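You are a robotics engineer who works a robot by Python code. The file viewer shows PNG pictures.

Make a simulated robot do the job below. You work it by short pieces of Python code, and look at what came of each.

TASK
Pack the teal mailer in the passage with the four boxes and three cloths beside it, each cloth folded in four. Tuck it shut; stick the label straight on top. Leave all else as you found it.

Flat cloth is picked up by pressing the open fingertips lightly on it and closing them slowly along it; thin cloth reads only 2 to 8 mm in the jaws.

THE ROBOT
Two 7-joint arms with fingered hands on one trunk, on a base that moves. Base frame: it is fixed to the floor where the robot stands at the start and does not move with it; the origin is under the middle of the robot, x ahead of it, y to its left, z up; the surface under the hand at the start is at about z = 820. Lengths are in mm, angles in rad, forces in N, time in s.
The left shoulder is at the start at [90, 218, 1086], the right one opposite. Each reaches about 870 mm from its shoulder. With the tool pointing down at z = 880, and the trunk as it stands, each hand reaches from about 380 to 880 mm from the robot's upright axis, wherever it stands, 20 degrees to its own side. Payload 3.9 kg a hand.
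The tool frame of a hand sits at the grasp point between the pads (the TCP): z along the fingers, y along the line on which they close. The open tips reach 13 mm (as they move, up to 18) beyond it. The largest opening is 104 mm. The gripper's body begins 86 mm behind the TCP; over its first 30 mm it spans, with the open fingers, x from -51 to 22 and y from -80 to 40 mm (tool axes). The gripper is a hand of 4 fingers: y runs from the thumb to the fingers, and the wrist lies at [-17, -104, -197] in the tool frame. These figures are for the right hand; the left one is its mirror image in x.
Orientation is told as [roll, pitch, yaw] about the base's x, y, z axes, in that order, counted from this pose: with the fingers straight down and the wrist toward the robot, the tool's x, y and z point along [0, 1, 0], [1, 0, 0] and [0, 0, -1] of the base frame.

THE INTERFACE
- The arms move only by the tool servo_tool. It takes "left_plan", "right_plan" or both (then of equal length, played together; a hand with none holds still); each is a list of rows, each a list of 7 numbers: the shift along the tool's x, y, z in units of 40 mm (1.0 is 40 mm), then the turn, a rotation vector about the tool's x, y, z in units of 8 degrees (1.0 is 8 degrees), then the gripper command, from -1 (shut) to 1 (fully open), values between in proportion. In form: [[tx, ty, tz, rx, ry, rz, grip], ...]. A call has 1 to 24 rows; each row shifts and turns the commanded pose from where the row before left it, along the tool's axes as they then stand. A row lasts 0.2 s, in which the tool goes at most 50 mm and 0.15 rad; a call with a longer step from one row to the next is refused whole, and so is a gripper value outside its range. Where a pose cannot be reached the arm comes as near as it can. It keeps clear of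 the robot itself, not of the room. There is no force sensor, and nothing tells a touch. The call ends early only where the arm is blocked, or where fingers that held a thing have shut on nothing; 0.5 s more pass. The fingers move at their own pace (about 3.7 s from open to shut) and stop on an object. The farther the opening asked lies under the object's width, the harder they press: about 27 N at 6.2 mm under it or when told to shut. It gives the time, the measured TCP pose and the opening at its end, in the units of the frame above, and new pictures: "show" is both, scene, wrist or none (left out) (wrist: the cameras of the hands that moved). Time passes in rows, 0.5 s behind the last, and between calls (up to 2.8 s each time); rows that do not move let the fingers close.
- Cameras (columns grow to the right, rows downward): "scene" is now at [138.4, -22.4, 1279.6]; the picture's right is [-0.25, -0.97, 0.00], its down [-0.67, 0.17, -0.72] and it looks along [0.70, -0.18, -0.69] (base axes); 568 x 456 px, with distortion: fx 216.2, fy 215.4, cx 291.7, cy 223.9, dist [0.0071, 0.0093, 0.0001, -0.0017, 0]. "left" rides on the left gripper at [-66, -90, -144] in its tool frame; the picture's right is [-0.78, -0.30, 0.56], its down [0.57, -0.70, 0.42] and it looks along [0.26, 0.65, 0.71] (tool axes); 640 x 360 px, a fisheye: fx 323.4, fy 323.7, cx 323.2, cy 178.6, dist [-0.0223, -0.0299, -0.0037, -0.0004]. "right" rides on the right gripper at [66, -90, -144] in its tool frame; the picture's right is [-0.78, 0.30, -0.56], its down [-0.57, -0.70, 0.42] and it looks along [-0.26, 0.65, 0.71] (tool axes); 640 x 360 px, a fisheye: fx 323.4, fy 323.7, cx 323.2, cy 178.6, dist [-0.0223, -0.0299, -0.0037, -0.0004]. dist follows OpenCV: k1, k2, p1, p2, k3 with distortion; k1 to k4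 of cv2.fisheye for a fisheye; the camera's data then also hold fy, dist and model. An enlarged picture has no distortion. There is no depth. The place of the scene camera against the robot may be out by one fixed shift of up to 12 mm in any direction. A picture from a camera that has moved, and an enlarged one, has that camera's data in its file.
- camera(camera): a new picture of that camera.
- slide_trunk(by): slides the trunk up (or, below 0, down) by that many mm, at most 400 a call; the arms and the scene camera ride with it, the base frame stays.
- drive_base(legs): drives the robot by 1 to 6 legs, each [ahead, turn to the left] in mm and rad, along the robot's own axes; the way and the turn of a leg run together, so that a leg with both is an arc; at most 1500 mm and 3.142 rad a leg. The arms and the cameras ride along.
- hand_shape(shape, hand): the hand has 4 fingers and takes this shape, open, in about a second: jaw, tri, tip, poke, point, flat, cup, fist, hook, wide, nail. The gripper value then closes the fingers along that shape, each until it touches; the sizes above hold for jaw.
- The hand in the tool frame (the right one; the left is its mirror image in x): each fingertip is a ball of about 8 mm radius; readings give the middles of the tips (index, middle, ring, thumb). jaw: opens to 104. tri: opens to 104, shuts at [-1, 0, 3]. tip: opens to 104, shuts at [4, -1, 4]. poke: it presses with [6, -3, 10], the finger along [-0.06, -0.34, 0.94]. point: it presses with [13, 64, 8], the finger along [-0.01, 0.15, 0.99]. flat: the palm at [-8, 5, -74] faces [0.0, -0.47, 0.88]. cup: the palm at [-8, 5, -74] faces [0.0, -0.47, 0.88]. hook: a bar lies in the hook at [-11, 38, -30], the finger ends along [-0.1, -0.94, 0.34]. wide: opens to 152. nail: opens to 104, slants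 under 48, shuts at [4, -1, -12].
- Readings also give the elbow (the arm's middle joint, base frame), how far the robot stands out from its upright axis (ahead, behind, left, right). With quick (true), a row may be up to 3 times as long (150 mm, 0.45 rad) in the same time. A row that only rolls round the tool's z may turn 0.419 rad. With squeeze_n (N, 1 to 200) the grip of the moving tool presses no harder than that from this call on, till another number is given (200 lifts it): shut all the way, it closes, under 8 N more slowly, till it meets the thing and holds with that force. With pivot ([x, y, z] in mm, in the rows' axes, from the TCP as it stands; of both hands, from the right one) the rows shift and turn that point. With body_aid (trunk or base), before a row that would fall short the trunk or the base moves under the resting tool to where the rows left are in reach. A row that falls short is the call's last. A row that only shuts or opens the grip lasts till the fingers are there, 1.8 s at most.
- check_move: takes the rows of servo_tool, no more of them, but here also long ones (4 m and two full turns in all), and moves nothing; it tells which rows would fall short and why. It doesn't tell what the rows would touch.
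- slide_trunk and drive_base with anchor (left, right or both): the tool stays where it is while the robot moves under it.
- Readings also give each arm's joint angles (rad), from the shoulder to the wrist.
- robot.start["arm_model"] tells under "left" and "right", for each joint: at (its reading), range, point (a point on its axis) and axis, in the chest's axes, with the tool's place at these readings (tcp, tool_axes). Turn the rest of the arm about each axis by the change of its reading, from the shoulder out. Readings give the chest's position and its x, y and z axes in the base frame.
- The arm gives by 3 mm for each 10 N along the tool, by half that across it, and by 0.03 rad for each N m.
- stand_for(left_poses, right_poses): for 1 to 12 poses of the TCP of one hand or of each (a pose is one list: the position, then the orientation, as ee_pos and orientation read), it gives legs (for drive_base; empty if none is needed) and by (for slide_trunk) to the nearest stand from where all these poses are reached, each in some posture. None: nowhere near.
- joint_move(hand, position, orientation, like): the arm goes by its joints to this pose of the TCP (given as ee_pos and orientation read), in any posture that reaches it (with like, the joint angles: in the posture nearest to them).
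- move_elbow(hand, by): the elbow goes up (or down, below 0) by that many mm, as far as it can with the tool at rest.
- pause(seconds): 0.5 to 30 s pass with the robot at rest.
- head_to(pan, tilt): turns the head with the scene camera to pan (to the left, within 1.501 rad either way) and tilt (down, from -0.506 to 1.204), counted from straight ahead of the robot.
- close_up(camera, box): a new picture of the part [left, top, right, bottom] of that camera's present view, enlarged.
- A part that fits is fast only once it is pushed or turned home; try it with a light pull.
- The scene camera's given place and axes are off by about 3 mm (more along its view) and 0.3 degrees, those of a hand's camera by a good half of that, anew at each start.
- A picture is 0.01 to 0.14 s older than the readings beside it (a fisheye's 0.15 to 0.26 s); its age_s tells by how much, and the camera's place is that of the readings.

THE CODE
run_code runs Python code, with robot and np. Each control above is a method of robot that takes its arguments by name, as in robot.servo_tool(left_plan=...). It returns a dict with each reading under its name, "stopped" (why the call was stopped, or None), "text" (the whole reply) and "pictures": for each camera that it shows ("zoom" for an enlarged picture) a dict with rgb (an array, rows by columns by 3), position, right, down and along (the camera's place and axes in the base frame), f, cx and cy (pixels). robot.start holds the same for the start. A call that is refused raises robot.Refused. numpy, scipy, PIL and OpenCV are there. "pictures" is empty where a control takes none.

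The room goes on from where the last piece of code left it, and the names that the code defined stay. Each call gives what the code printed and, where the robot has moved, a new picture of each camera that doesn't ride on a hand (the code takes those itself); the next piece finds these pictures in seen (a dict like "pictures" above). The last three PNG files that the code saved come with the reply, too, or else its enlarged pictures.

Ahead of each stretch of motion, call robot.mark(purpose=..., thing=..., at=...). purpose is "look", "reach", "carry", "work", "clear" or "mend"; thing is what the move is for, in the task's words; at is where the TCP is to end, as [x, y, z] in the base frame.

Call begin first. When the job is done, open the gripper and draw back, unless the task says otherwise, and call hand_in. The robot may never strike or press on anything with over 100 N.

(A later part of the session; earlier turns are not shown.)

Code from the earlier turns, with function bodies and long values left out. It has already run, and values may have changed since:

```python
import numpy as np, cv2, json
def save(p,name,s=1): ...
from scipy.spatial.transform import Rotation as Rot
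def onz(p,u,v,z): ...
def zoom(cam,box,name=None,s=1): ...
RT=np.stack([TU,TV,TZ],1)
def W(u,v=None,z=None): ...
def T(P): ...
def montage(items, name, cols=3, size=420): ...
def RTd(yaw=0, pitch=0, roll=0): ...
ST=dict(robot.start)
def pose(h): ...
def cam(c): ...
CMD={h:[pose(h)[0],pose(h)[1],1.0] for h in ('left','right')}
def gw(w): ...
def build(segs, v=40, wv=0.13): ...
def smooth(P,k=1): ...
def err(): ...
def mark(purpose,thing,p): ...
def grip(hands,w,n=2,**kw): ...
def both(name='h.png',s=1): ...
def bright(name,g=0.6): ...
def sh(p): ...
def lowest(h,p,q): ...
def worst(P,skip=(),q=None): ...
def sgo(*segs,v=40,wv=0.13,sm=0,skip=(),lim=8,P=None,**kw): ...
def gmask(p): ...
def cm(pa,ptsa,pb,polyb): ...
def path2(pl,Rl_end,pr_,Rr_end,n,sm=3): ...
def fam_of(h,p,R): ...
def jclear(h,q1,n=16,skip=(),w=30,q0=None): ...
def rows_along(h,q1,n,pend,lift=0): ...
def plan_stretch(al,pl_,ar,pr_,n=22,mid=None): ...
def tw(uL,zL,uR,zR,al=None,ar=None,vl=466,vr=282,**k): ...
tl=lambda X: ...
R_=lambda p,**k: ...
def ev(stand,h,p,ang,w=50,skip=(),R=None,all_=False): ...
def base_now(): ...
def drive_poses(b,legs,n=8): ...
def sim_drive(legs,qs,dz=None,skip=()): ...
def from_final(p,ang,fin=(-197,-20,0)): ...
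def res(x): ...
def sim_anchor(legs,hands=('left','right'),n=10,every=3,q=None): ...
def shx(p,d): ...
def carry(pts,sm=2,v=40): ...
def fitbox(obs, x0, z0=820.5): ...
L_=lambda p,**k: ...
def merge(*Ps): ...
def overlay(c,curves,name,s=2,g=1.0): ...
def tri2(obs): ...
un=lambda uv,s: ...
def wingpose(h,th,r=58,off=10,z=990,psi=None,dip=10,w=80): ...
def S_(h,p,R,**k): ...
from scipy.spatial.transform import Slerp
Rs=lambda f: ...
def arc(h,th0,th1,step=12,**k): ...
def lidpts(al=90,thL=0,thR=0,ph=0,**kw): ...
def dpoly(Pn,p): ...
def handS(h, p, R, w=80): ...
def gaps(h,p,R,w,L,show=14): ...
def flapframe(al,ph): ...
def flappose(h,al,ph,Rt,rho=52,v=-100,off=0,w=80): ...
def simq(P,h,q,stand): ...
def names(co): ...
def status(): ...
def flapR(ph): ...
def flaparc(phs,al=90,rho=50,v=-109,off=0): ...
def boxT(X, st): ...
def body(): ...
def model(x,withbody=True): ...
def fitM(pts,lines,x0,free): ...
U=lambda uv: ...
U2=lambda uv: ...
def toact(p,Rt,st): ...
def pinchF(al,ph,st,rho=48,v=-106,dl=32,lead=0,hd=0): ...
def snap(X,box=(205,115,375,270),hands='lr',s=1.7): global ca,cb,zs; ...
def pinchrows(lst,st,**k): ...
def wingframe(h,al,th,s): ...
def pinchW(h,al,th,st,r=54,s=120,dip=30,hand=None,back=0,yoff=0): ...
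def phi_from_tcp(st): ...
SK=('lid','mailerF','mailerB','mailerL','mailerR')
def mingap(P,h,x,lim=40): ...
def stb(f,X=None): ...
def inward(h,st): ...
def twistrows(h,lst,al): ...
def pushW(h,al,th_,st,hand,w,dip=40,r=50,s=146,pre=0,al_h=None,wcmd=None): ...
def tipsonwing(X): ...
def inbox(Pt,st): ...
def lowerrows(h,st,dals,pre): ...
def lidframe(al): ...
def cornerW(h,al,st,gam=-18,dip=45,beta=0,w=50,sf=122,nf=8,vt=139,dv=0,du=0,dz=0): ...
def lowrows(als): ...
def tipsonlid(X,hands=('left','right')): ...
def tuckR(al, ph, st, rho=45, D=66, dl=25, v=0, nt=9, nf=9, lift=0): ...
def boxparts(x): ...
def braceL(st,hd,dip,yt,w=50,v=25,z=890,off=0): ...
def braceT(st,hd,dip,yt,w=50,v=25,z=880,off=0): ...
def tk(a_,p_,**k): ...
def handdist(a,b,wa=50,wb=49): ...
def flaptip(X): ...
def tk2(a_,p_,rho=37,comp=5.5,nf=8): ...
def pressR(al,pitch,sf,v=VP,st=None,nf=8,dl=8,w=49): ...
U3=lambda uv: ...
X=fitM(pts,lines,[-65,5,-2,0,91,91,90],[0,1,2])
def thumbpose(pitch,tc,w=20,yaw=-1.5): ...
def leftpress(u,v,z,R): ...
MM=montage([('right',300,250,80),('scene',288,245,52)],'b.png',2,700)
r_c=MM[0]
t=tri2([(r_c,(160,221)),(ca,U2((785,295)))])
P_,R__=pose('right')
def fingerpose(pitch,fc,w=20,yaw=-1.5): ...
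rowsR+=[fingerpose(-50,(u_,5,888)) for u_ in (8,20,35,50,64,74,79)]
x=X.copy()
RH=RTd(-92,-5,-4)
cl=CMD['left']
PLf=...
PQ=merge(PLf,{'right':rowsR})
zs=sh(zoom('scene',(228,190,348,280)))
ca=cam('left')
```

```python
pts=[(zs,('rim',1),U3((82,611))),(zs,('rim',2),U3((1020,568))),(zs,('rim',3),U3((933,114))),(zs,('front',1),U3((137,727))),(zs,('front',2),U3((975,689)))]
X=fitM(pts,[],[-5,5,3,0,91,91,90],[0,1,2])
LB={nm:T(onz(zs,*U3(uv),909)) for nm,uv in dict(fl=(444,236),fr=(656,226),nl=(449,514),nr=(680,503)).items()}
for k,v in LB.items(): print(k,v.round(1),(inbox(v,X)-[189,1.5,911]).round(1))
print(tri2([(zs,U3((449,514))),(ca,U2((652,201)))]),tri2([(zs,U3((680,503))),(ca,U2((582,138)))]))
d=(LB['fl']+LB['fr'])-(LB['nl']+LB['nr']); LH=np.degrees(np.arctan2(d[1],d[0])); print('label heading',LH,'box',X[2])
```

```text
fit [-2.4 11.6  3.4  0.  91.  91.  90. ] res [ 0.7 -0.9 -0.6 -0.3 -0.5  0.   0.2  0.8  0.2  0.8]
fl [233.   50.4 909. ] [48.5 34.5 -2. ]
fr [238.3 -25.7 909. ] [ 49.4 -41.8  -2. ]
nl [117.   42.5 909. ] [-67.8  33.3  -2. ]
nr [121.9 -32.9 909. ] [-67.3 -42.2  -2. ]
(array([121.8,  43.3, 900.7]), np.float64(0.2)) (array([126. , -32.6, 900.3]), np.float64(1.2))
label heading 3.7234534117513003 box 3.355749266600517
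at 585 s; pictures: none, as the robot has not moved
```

```python
def onlid(bu,bv,z): p=boxT([189+bu,1.5+bv,z],X); return p
RRub=RTd(X[2],-4,0); st0=onlid(42,-2,923); c0=CMD['right']; p_=T(c0[0]); sl_=Slerp([0,1],Rot.from_matrix([c0[1],RRub]))
PR=smooth(build([S_('right',p_+[-12,0,22],c0[1],v=15),S_('right',(62,6,945),sl_(0.15).as_matrix(),v=25),S_('right',(140,8,955),sl_(0.6).as_matrix(),w=0,v=30),S_('right',st0+[-4,0,16],RRub,v=30),S_('right',st0,RRub,v=8)]),1)
hold=onlid(62,118,917.5)
PLf=smooth(build([S_('left',hold+[0,0,16],RH,v=15),S_('left',hold+[0,0,5],RH,v=6),S_('left',hold,RH,v=3)]),1)
PQ=merge(PLf,PR)
print([next(iter(gaps('right',T(p[0]),p[1],(p[2]+1)*52,boxparts(X),30).items()),None) for p in PR['right']])
print(hold.round(0),[round(handdist(PQ['left'][-1],[W(*onlid(bu,bv,918)),RRub,0],0,0)) for bu,bv in ((42,-2),(42,21),(-58,21))])
mark('reach','label',st0)
sgo(P=PQ,skip=SK); status(); err()
```

```text
[('itip-frontw', 8.0), ('itip-frontw', 11.3), ('itip-frontw', 17.9), ('ttip-frontw', 28.0), ('ttip-frontw', 19.7), ('ttip-panel', 23.0), ('ttip-panel', 26.5), ('ttip-panel', 24.0), ('ttip-panel', 19.5), ('ttip-panel', 14.9), ('ttip-panel', 9.6), ('ttip-panel', 4.3), ('ttip-panel', -1.1)]
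[242. 135. 918.] [52, 29, 72]
clear {'left': (151, 'palm', 'table', 6), 'right': (105, 'palm', 'table', 0)}
t 588.2 stopped None
left T [240.7 134.  919. ] ypr [-92.2  -5.1  -3.8] grip 0.0 tri elbow [ -65.  337. 1144.] q [ 0.74  0.63 -0.6   1.24  1.6  -1.4  -1.19]
right T [227.5  13.8 925.1] ypr [ 3.4 -4.   0. ] grip 0.0 tri elbow [ -68. -309. 1102.] q [ 0.71  0.43 -1.13  1.66  0.14 -1.3   1.28]
base [-355.  -14.] 0.5 chest z 1295.9 out [680.0, 240.0, 430.0, 360.0]
left meas-cmd [-0.9 -0.6  1.5] rot [-0.11 -0.21 -0.22] w 0.0 tips [[-7.0, 4.4, 3.8], [10.7, 2.1, 2.7], [30.2, -5.9, -60.0], [-0.8, -5.7, 1.4]]
right meas-cmd [-1.2  0.2  2.1] rot [ 0.   -0.01  0.03] w 0.0 tips [[7.4, 4.5, 4.2], [-10.9, 2.6, 3.1], [-30.1, -5.7, -60.5], [-0.1, -7.0, 1.8]]
at 588 s; pictures: scene
```

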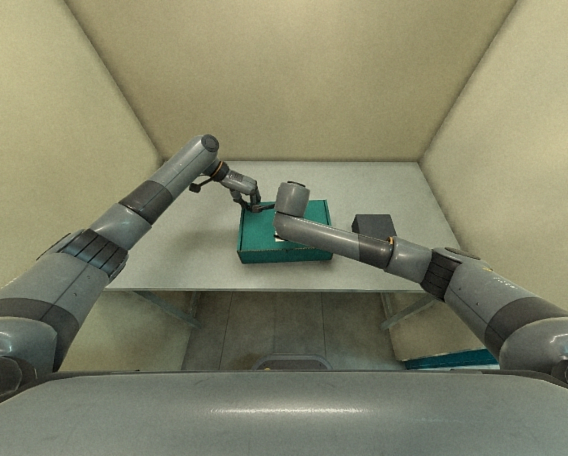

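```python
def rubrows(pts,step=22):
    return build([S_('right',onlid(bu,bv,np.interp(bu,[-60,42],[ZN,ZF])),RRub,v=step) for bu,bv in pts])['right']
ZF,ZN=922.3,919.5
rr=[[W(*onlid(42,-2,ZF)),RRub,gw(0)]]+rubrows([(-60,-2)],18)
PQ=merge({'left':[[W(*(hold+[0,0,-2])),RH,gw(0)]]},{'right':rr})
mark('work','label',onlid(-60,-2,ZN))
sgo(P=PQ,skip=SK); status(); err()
ca=cam('left'); save(ca,'l.png',1.5); cb=cam('right'); save(cb,'b.png',1.5)
```

```text
clear {'left': (149, 'palm', 'table', 0), 'right': (153, 'fore', 'disp', 0)}
t 590.1 stopped None
left T [240.8 133.7 918.3] ypr [-92.2  -5.2  -3.7] grip 0.0 tri elbow [ -65.  337. 1143.] q [ 0.74  0.63 -0.59  1.24  1.6  -1.4  -1.19]
right T [125.7   7.9 921.1] ypr [ 3.3 -4.2  0.2] grip 0.0 tri elbow [-110. -341. 1080.] q [ 0.55  0.52 -1.23  1.97 -0.02 -1.45  1.39]
base [-355.  -14.] 0.5 chest z 1295.5 out [680.0, 240.0, 430.0, 390.0]
left meas-cmd [-0.7 -0.9  2.8] rot [-0.22 -0.27 -0.21] w 0.0 tips [[-6.8, 6.5, 5.3], [11.1, 1.9, 1.5], [30.1, -3.9, -66.3], [-0.8, -3.5, 0.9]]
right meas-cmd [-1.1  0.2  1.6] rot [ 0.18 -0.17 -0.01] w 0.0 tips [[7.4, 4.5, 4.2], [-10.9, 1.4, 2.5], [-30.9, -3.6, -64.1], [0.6, -4.5, 2.0]]
at 590 s; pictures: scene, l.png, b.png
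```

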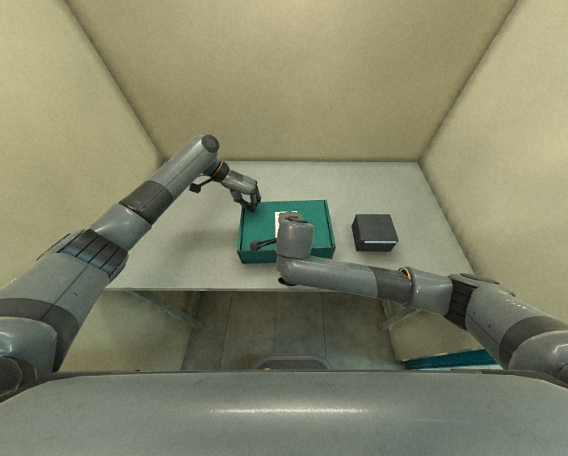

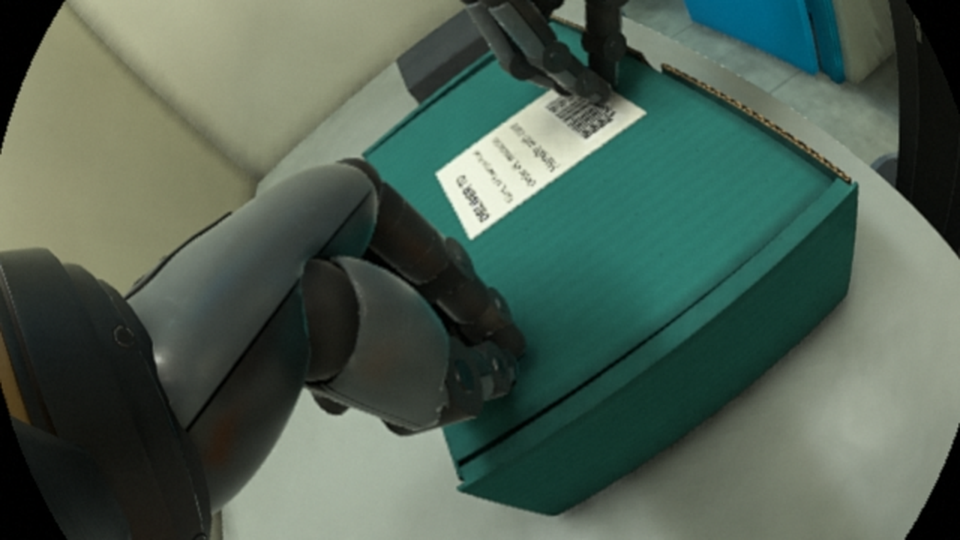

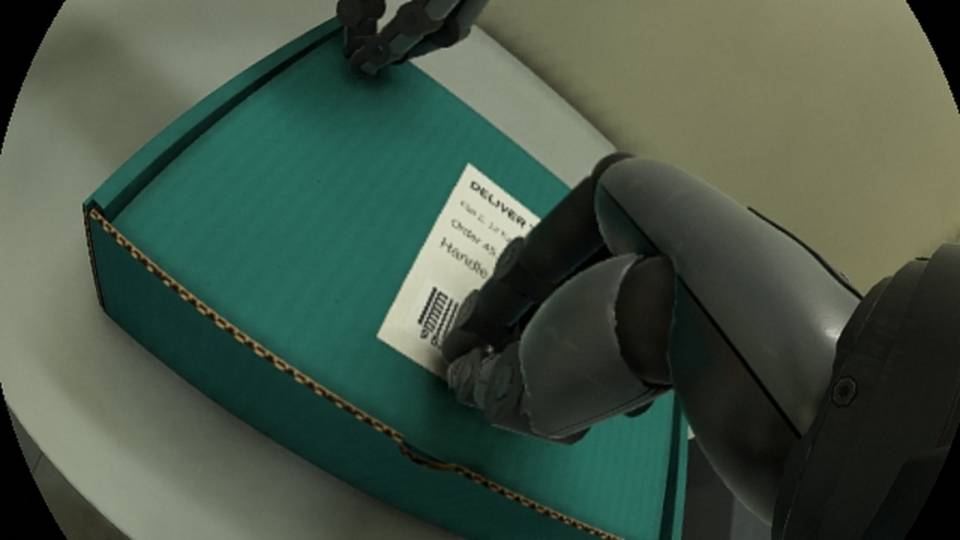

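```python
ZF,ZN=922.0,918.8
rr=rubrows([(-60,21),(41,21),(41,-25),(-60,-25),(-60,-4)],22)
mark('work','label',onlid(-60,-4,ZN))
sgo(P={'right':rr},skip=SK); status(); err()
ca=cam('left'); save(ca,'l.png',1.5)
```

```text
clear {'right': (153, 'fore', 'disp', 6)}
t 593.8 stopped None
left T [240.4 133.3 917.8] ypr [-92.3  -5.3  -3.9] grip 0.0 tri elbow [ -65.  337. 1143.] q [ 0.74  0.62 -0.6   1.24  1.6  -1.4  -1.2 ]
right T [126.2   5.3 919.8] ypr [ 3.3 -4.1 -0.1] grip 0.0 tri elbow [-112. -343. 1079.] q [ 0.54  0.52 -1.22  1.97 -0.03 -1.45  1.38]
base [-355.  -14.] 0.5 chest z 1296.2 out [680.0, 240.0, 430.0, 390.0]
left meas-cmd [-1.2 -1.3  2.3] rot [-0.33 -0.09 -0.29] w 0.0 tips [[-7.4, 6.2, 3.8], [10.7, 1.8, 2.9], [30.3, -5.9, -59.9], [0.2, -4.5, 1.6]]
right meas-cmd [-0.7 -0.4  1. ] rot [-0.11 -0.07 -0.03] w 0.0 tips [[7.7, 5.1, 4.6], [-11.5, 2.8, 3.3], [-30.0, -5.5, -63.0], [-1.3, -4.1, 0.7]]
at 594 s; pictures: scene, l.png
```

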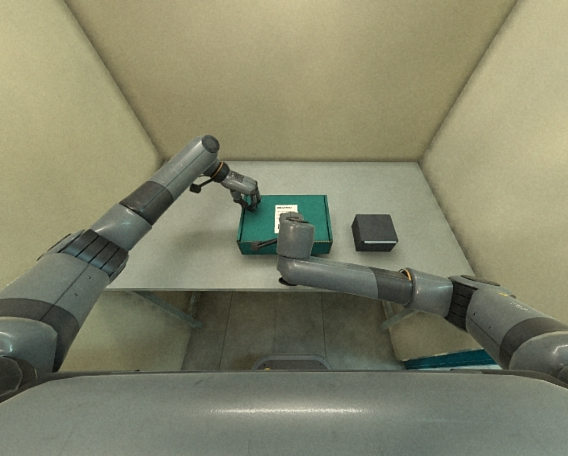

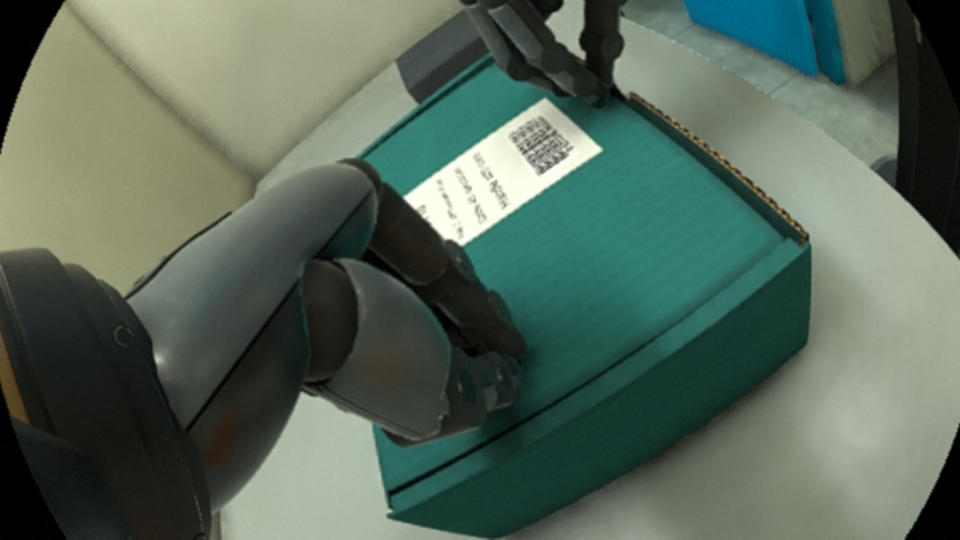

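```python
zs=sh(zoom('scene',(228,182,348,272))); save(zs,'a.png',2)
M2=montage([('left',335,112,70)],'b.png',1,700)
```

```text
at 594 s; pictures: a.png, b.png
```

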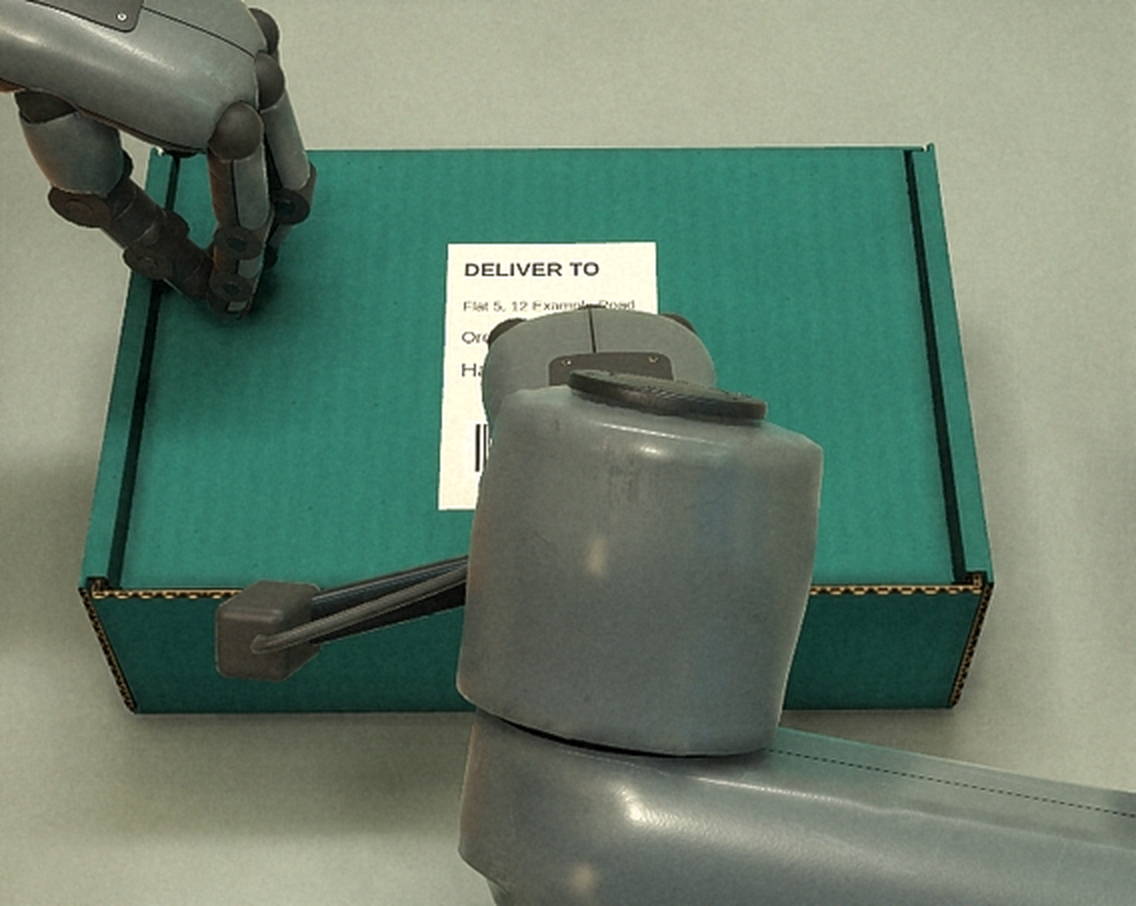

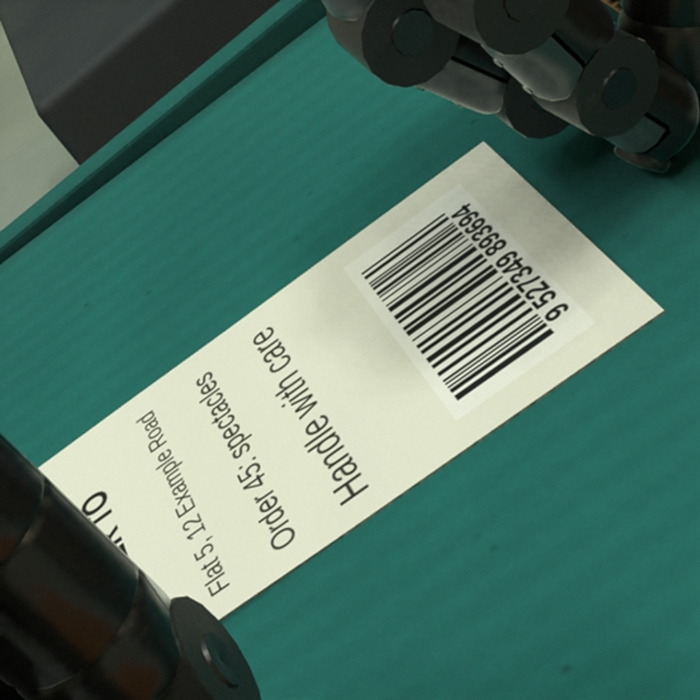

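```python
pts=[(zs,('rim',1),U3((80,589))),(zs,('rim',2),U3((994,586))),(zs,('rim',3),U3((932,144))),(zs,('rim',0),U3((153,147))),(zs,('front',1),U3((136,712))),(zs,('front',2),U3((953,707)))]
X=fitM(pts,[],X,[0,1,2])
for nm,uv in dict(fl=(448,243),fr=(655,242),nl=(439,509)).items(): print(nm,(inbox(T(onz(zs,*U3(uv),909)),X)-[189,1.5,911]).round(1))
RRub=RTd(X[2],-4,0); p_=T(CMD['right'][0])
def S2(bu,bv,z,**k): return S_('right',onlid(bu,bv,z),RRub,**k)
PR=build([S_('right',p_+[6,2,16],RRub,n=1),S2(0,14,943,v=38),S2(40,21,936,v=30),S2(42,21,927,n=1),S2(42,21,922,n=1),S2(8,21,921,v=17),S2(14,8,934,n=1),S2(36,-20,935,v=30),S2(42,-25,927,n=1),S2(42,-25,922,n=1),S2(8,-25,921,v=17)])
print(min(round(handdist(CMD['left'],c,0,0)) for c in PR['right']))
mark('work','label',onlid(8,-25,921))
sgo(P=PR,skip=SK); status(); err()
ca=cam('left'); save(ca,'l.png',1.5)
```

```text
fit [27.  13.3  0.9  0.  91.  91.  90. ] res [ 0.8 -0.7 -0.8 -1.2 -0.1  0.3  0.6  0.5 -0.3  0.8 -0.1  0.9]
fl [50.5 34.9 -2. ]
fr [ 50.5 -41.5  -2. ]
nl [-66.9  33.5  -2. ]
30
clear {'right': (150, 'fore', 'disp', 15)}
t 598.1 stopped None
left T [240.5 132.9 917.7] ypr [-92.2  -5.2  -3.8] grip 0.0 tri elbow [ -65.  337. 1143.] q [ 0.74  0.62 -0.6   1.24  1.6  -1.4  -1.2 ]
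right T [224.  -10.1 923.7] ypr [ 0.9 -4.4  0.2] grip 0.0 tri elbow [ -79. -324. 1098.] q [ 0.67  0.48 -1.1   1.71  0.11 -1.31  1.3 ]
base [-355.  -14.] 0.5 chest z 1295.6 out [680.0, 240.0, 430.0, 380.0]
left meas-cmd [-1.  -1.7  2.2] rot [-0.22 -0.21 -0.22] w 0.0 tips [[-7.4, 6.2, 3.8], [10.7, 1.8, 2.9], [30.3, -5.9, -59.9], [-0.4, -6.5, 1.0]]
right meas-cmd [-0.4 -0.1  2.7] rot [ 0.18 -0.41  0.05] w 0.0 tips [[7.7, 5.1, 4.6], [-11.3, 2.7, 3.2], [-30.1, -5.8, -59.9], [-0.4, -6.2, 1.4]]
at 598 s; pictures: scene, l.png
```

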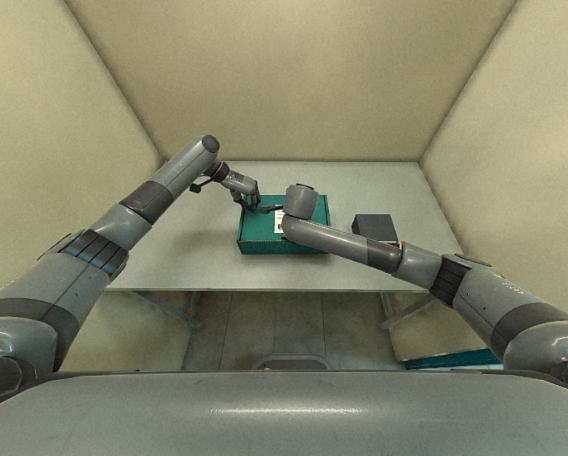

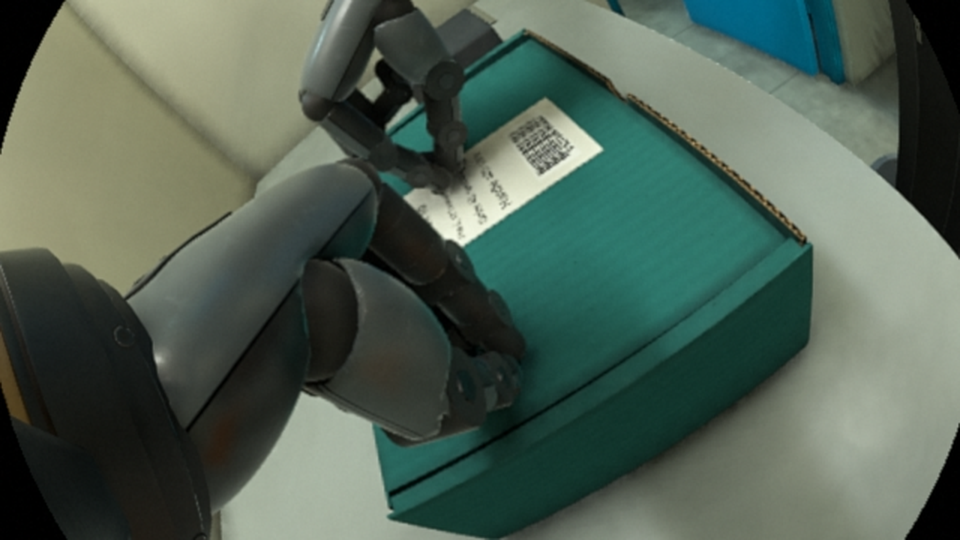

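```python
pr=T(CMD['right'][0]); pl=T(CMD['left'][0])
PR=smooth(build([S_('right',pr+[0,0,22],RRub,v=12),S_('right',(170,-110,990),RTd(8,-18,8),w=104),S_('right',(110,-210,1020),RTd(15,-32,18))]),1)
PLf=smooth(build([S_('left',pl+[0,0,24],RH,v=12),S_('left',(205,210,985),RTd(-72,-14,-8),w=104),S_('left',(140,250,1020),RTd(-48,-28,-14))]),1)
PQ=merge(PLf,PR)
mark('clear','teal mailer',(110,-210,1020))
sgo(P=PQ,skip=SK); grip(['left','right'],104,1); status()
zs=sh(zoom('scene',(228,182,348,272))); save(zs,'a.png',2); both('b.png',1.1);
```

```text
clear {'left': (89, 'upper', 'wallL', 8), 'right': (33, 'upper', 'wallR', 8)}
t 601.0 stopped None
left T [ 139.5  249.5 1020.3] ypr [-48.  -27.9 -14.1] grip 100.8 tri elbow [-284.  456. 1144.] q [-0.11  1.02  0.07  1.97  1.96 -0.96 -0.78]
right T [ 108.6 -210.2 1020.1] ypr [ 15.  -32.1  17.9] grip 96.5 tri elbow [-347. -497. 1180.] q [-0.45  1.16 -0.3   2.26 -0.37 -0.12  1.48]
base [-355.  -14.] 0.5 chest z 1295.3 out [560.0, 240.0, 550.0, 560.0]
at 603 s; pictures: scene, a.png, b.png
```

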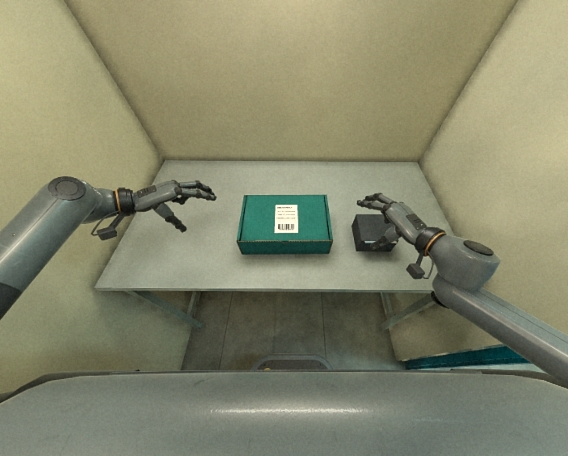

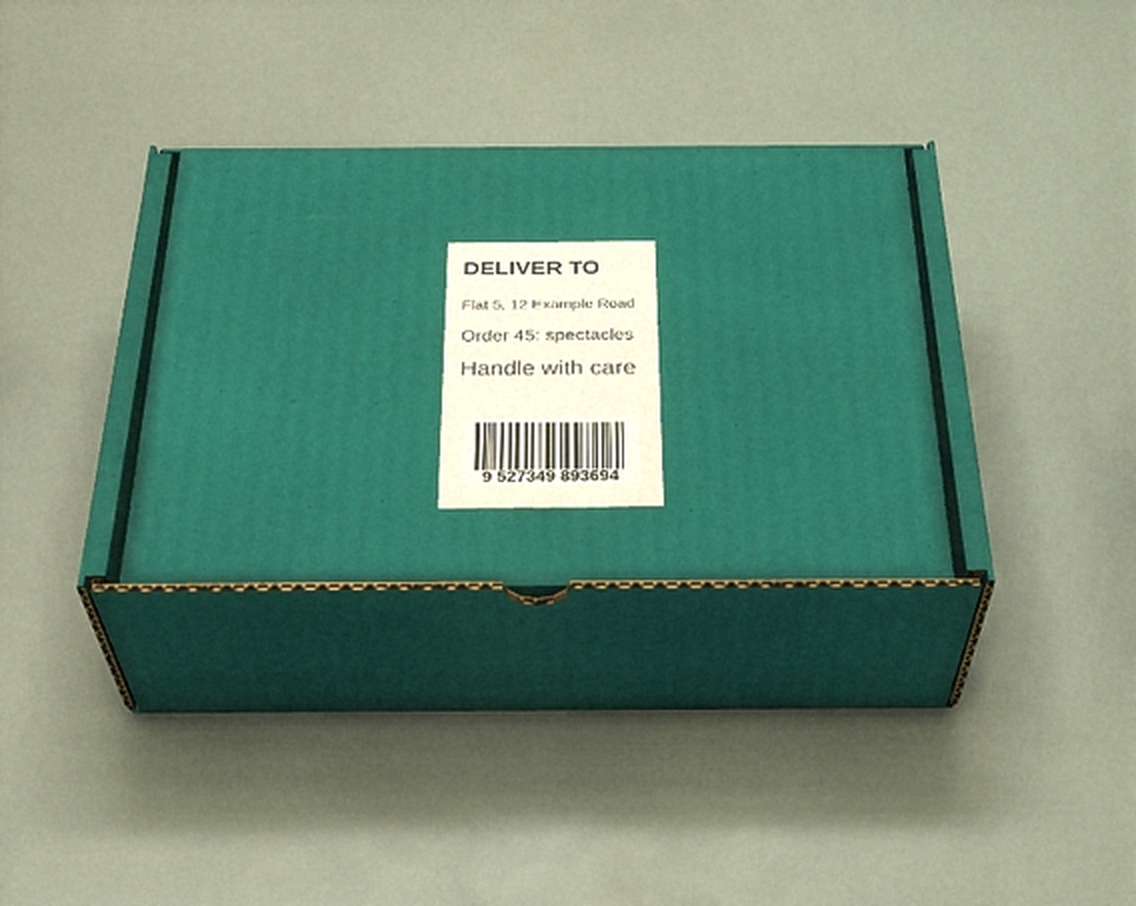

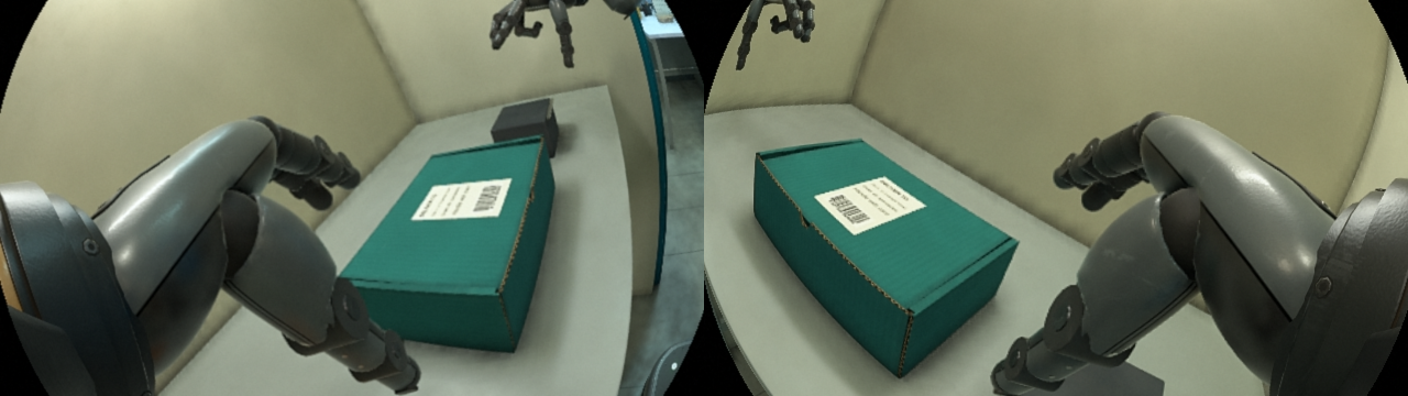

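```python
r = robot.pause(seconds=3)
print(r['text'][:900])
from PIL import Image
p = robot.camera(camera='scene')['pictures']['scene']
Image.fromarray(p['rgb']).resize((1136,912), Image.LANCZOS).save('full.png')
z = robot.close_up(camera='scene', box=[228,182,348,272])['pictures']['zoom']
im = Image.fromarray(z['rgb']); im.resize((im.width*2, im.height*2), Image.LANCZOS).save('a.png')
```

```text
time: 607.6
left_ee_pos: [659.0, 116.1, 1019.9]
left_orientation: [-0.246, -0.487, -0.967]
left_grip_width: 100.8
left_shape: tri
left_fingertips: [[-12.2, 58.9, 2.2], [10.8, 59.7, 3.6], [30.2, -7.6, -54.1], [-0.4, -59.8, 1.9]]
left_joint angles: [-0.113, 1.019, 0.073, 1.972, 1.957, -0.962, -0.784]
left_elbow: [264.9, 375.0, 1144.0]
right_ee_pos: [569.3, -336.2, 1020.0]
right_orientation: [0.312, -0.56, 0.131]
right_grip_width: 96.5
right_shape: tri
right_fingertips: [[12.2, 58.4, 3.4], [-11.0, 59.8, 3.7], [-29.7, -7.6, -53.6], [1.4, -60.0, 1.0]]
right_joint angles: [-0.447, 1.157, -0.297, 2.258, -0.367, -0.126, 1.48]
right_elbow: [80.0, -562.1, 1179.9]
trunk travel left (down, up): [-749.0, 191.0]
robot x, y, heading: [133.9, -81.8, -0.12]
stands out: [560.0, 240.0, 550.0, 560.0]
chest position: [135.9, -83.8, 1295.3]
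chest axes: [[0.9927, -0.1208, -0.0001], [0.1208, 0.9927, 0.0], [0.00
at 609 s; pictures: scene, full.png, a.png
```

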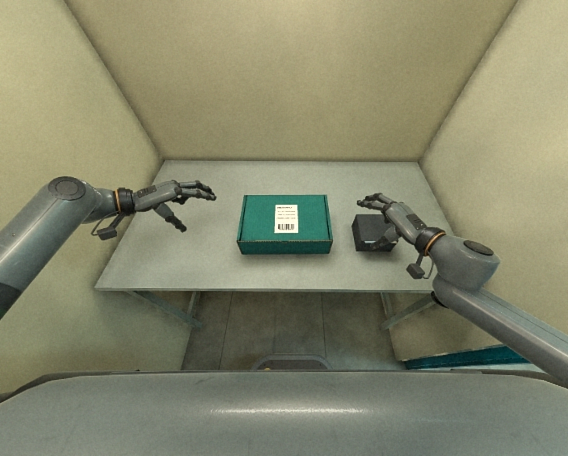

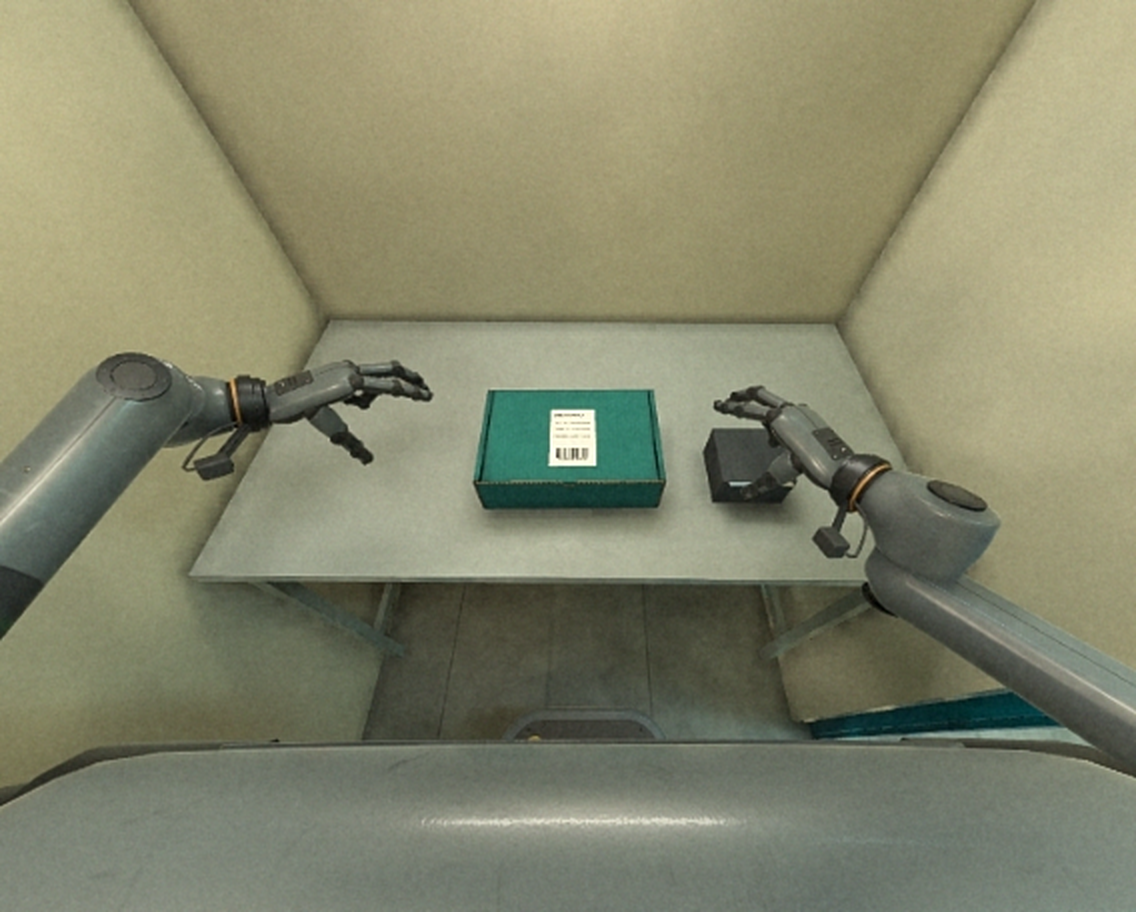

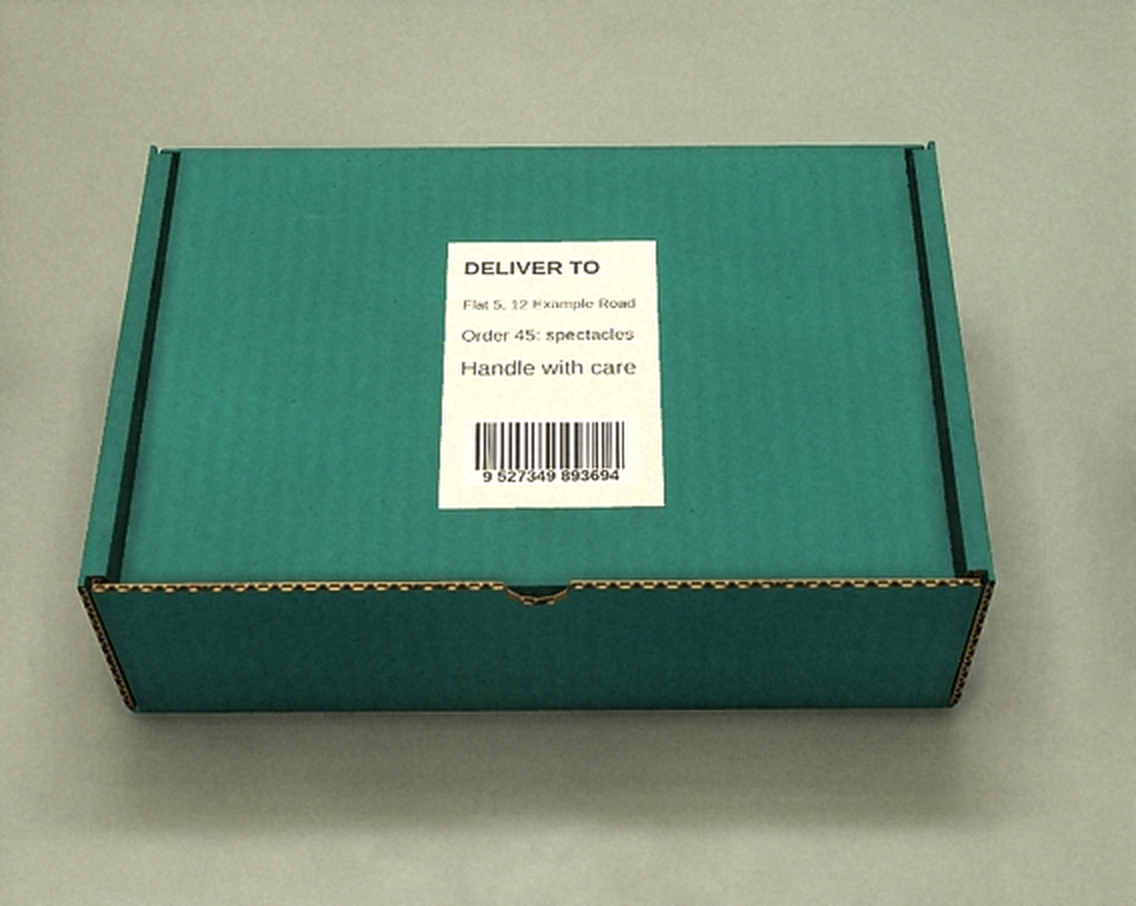

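Request:
hand_in()

```text
Handed in.
```

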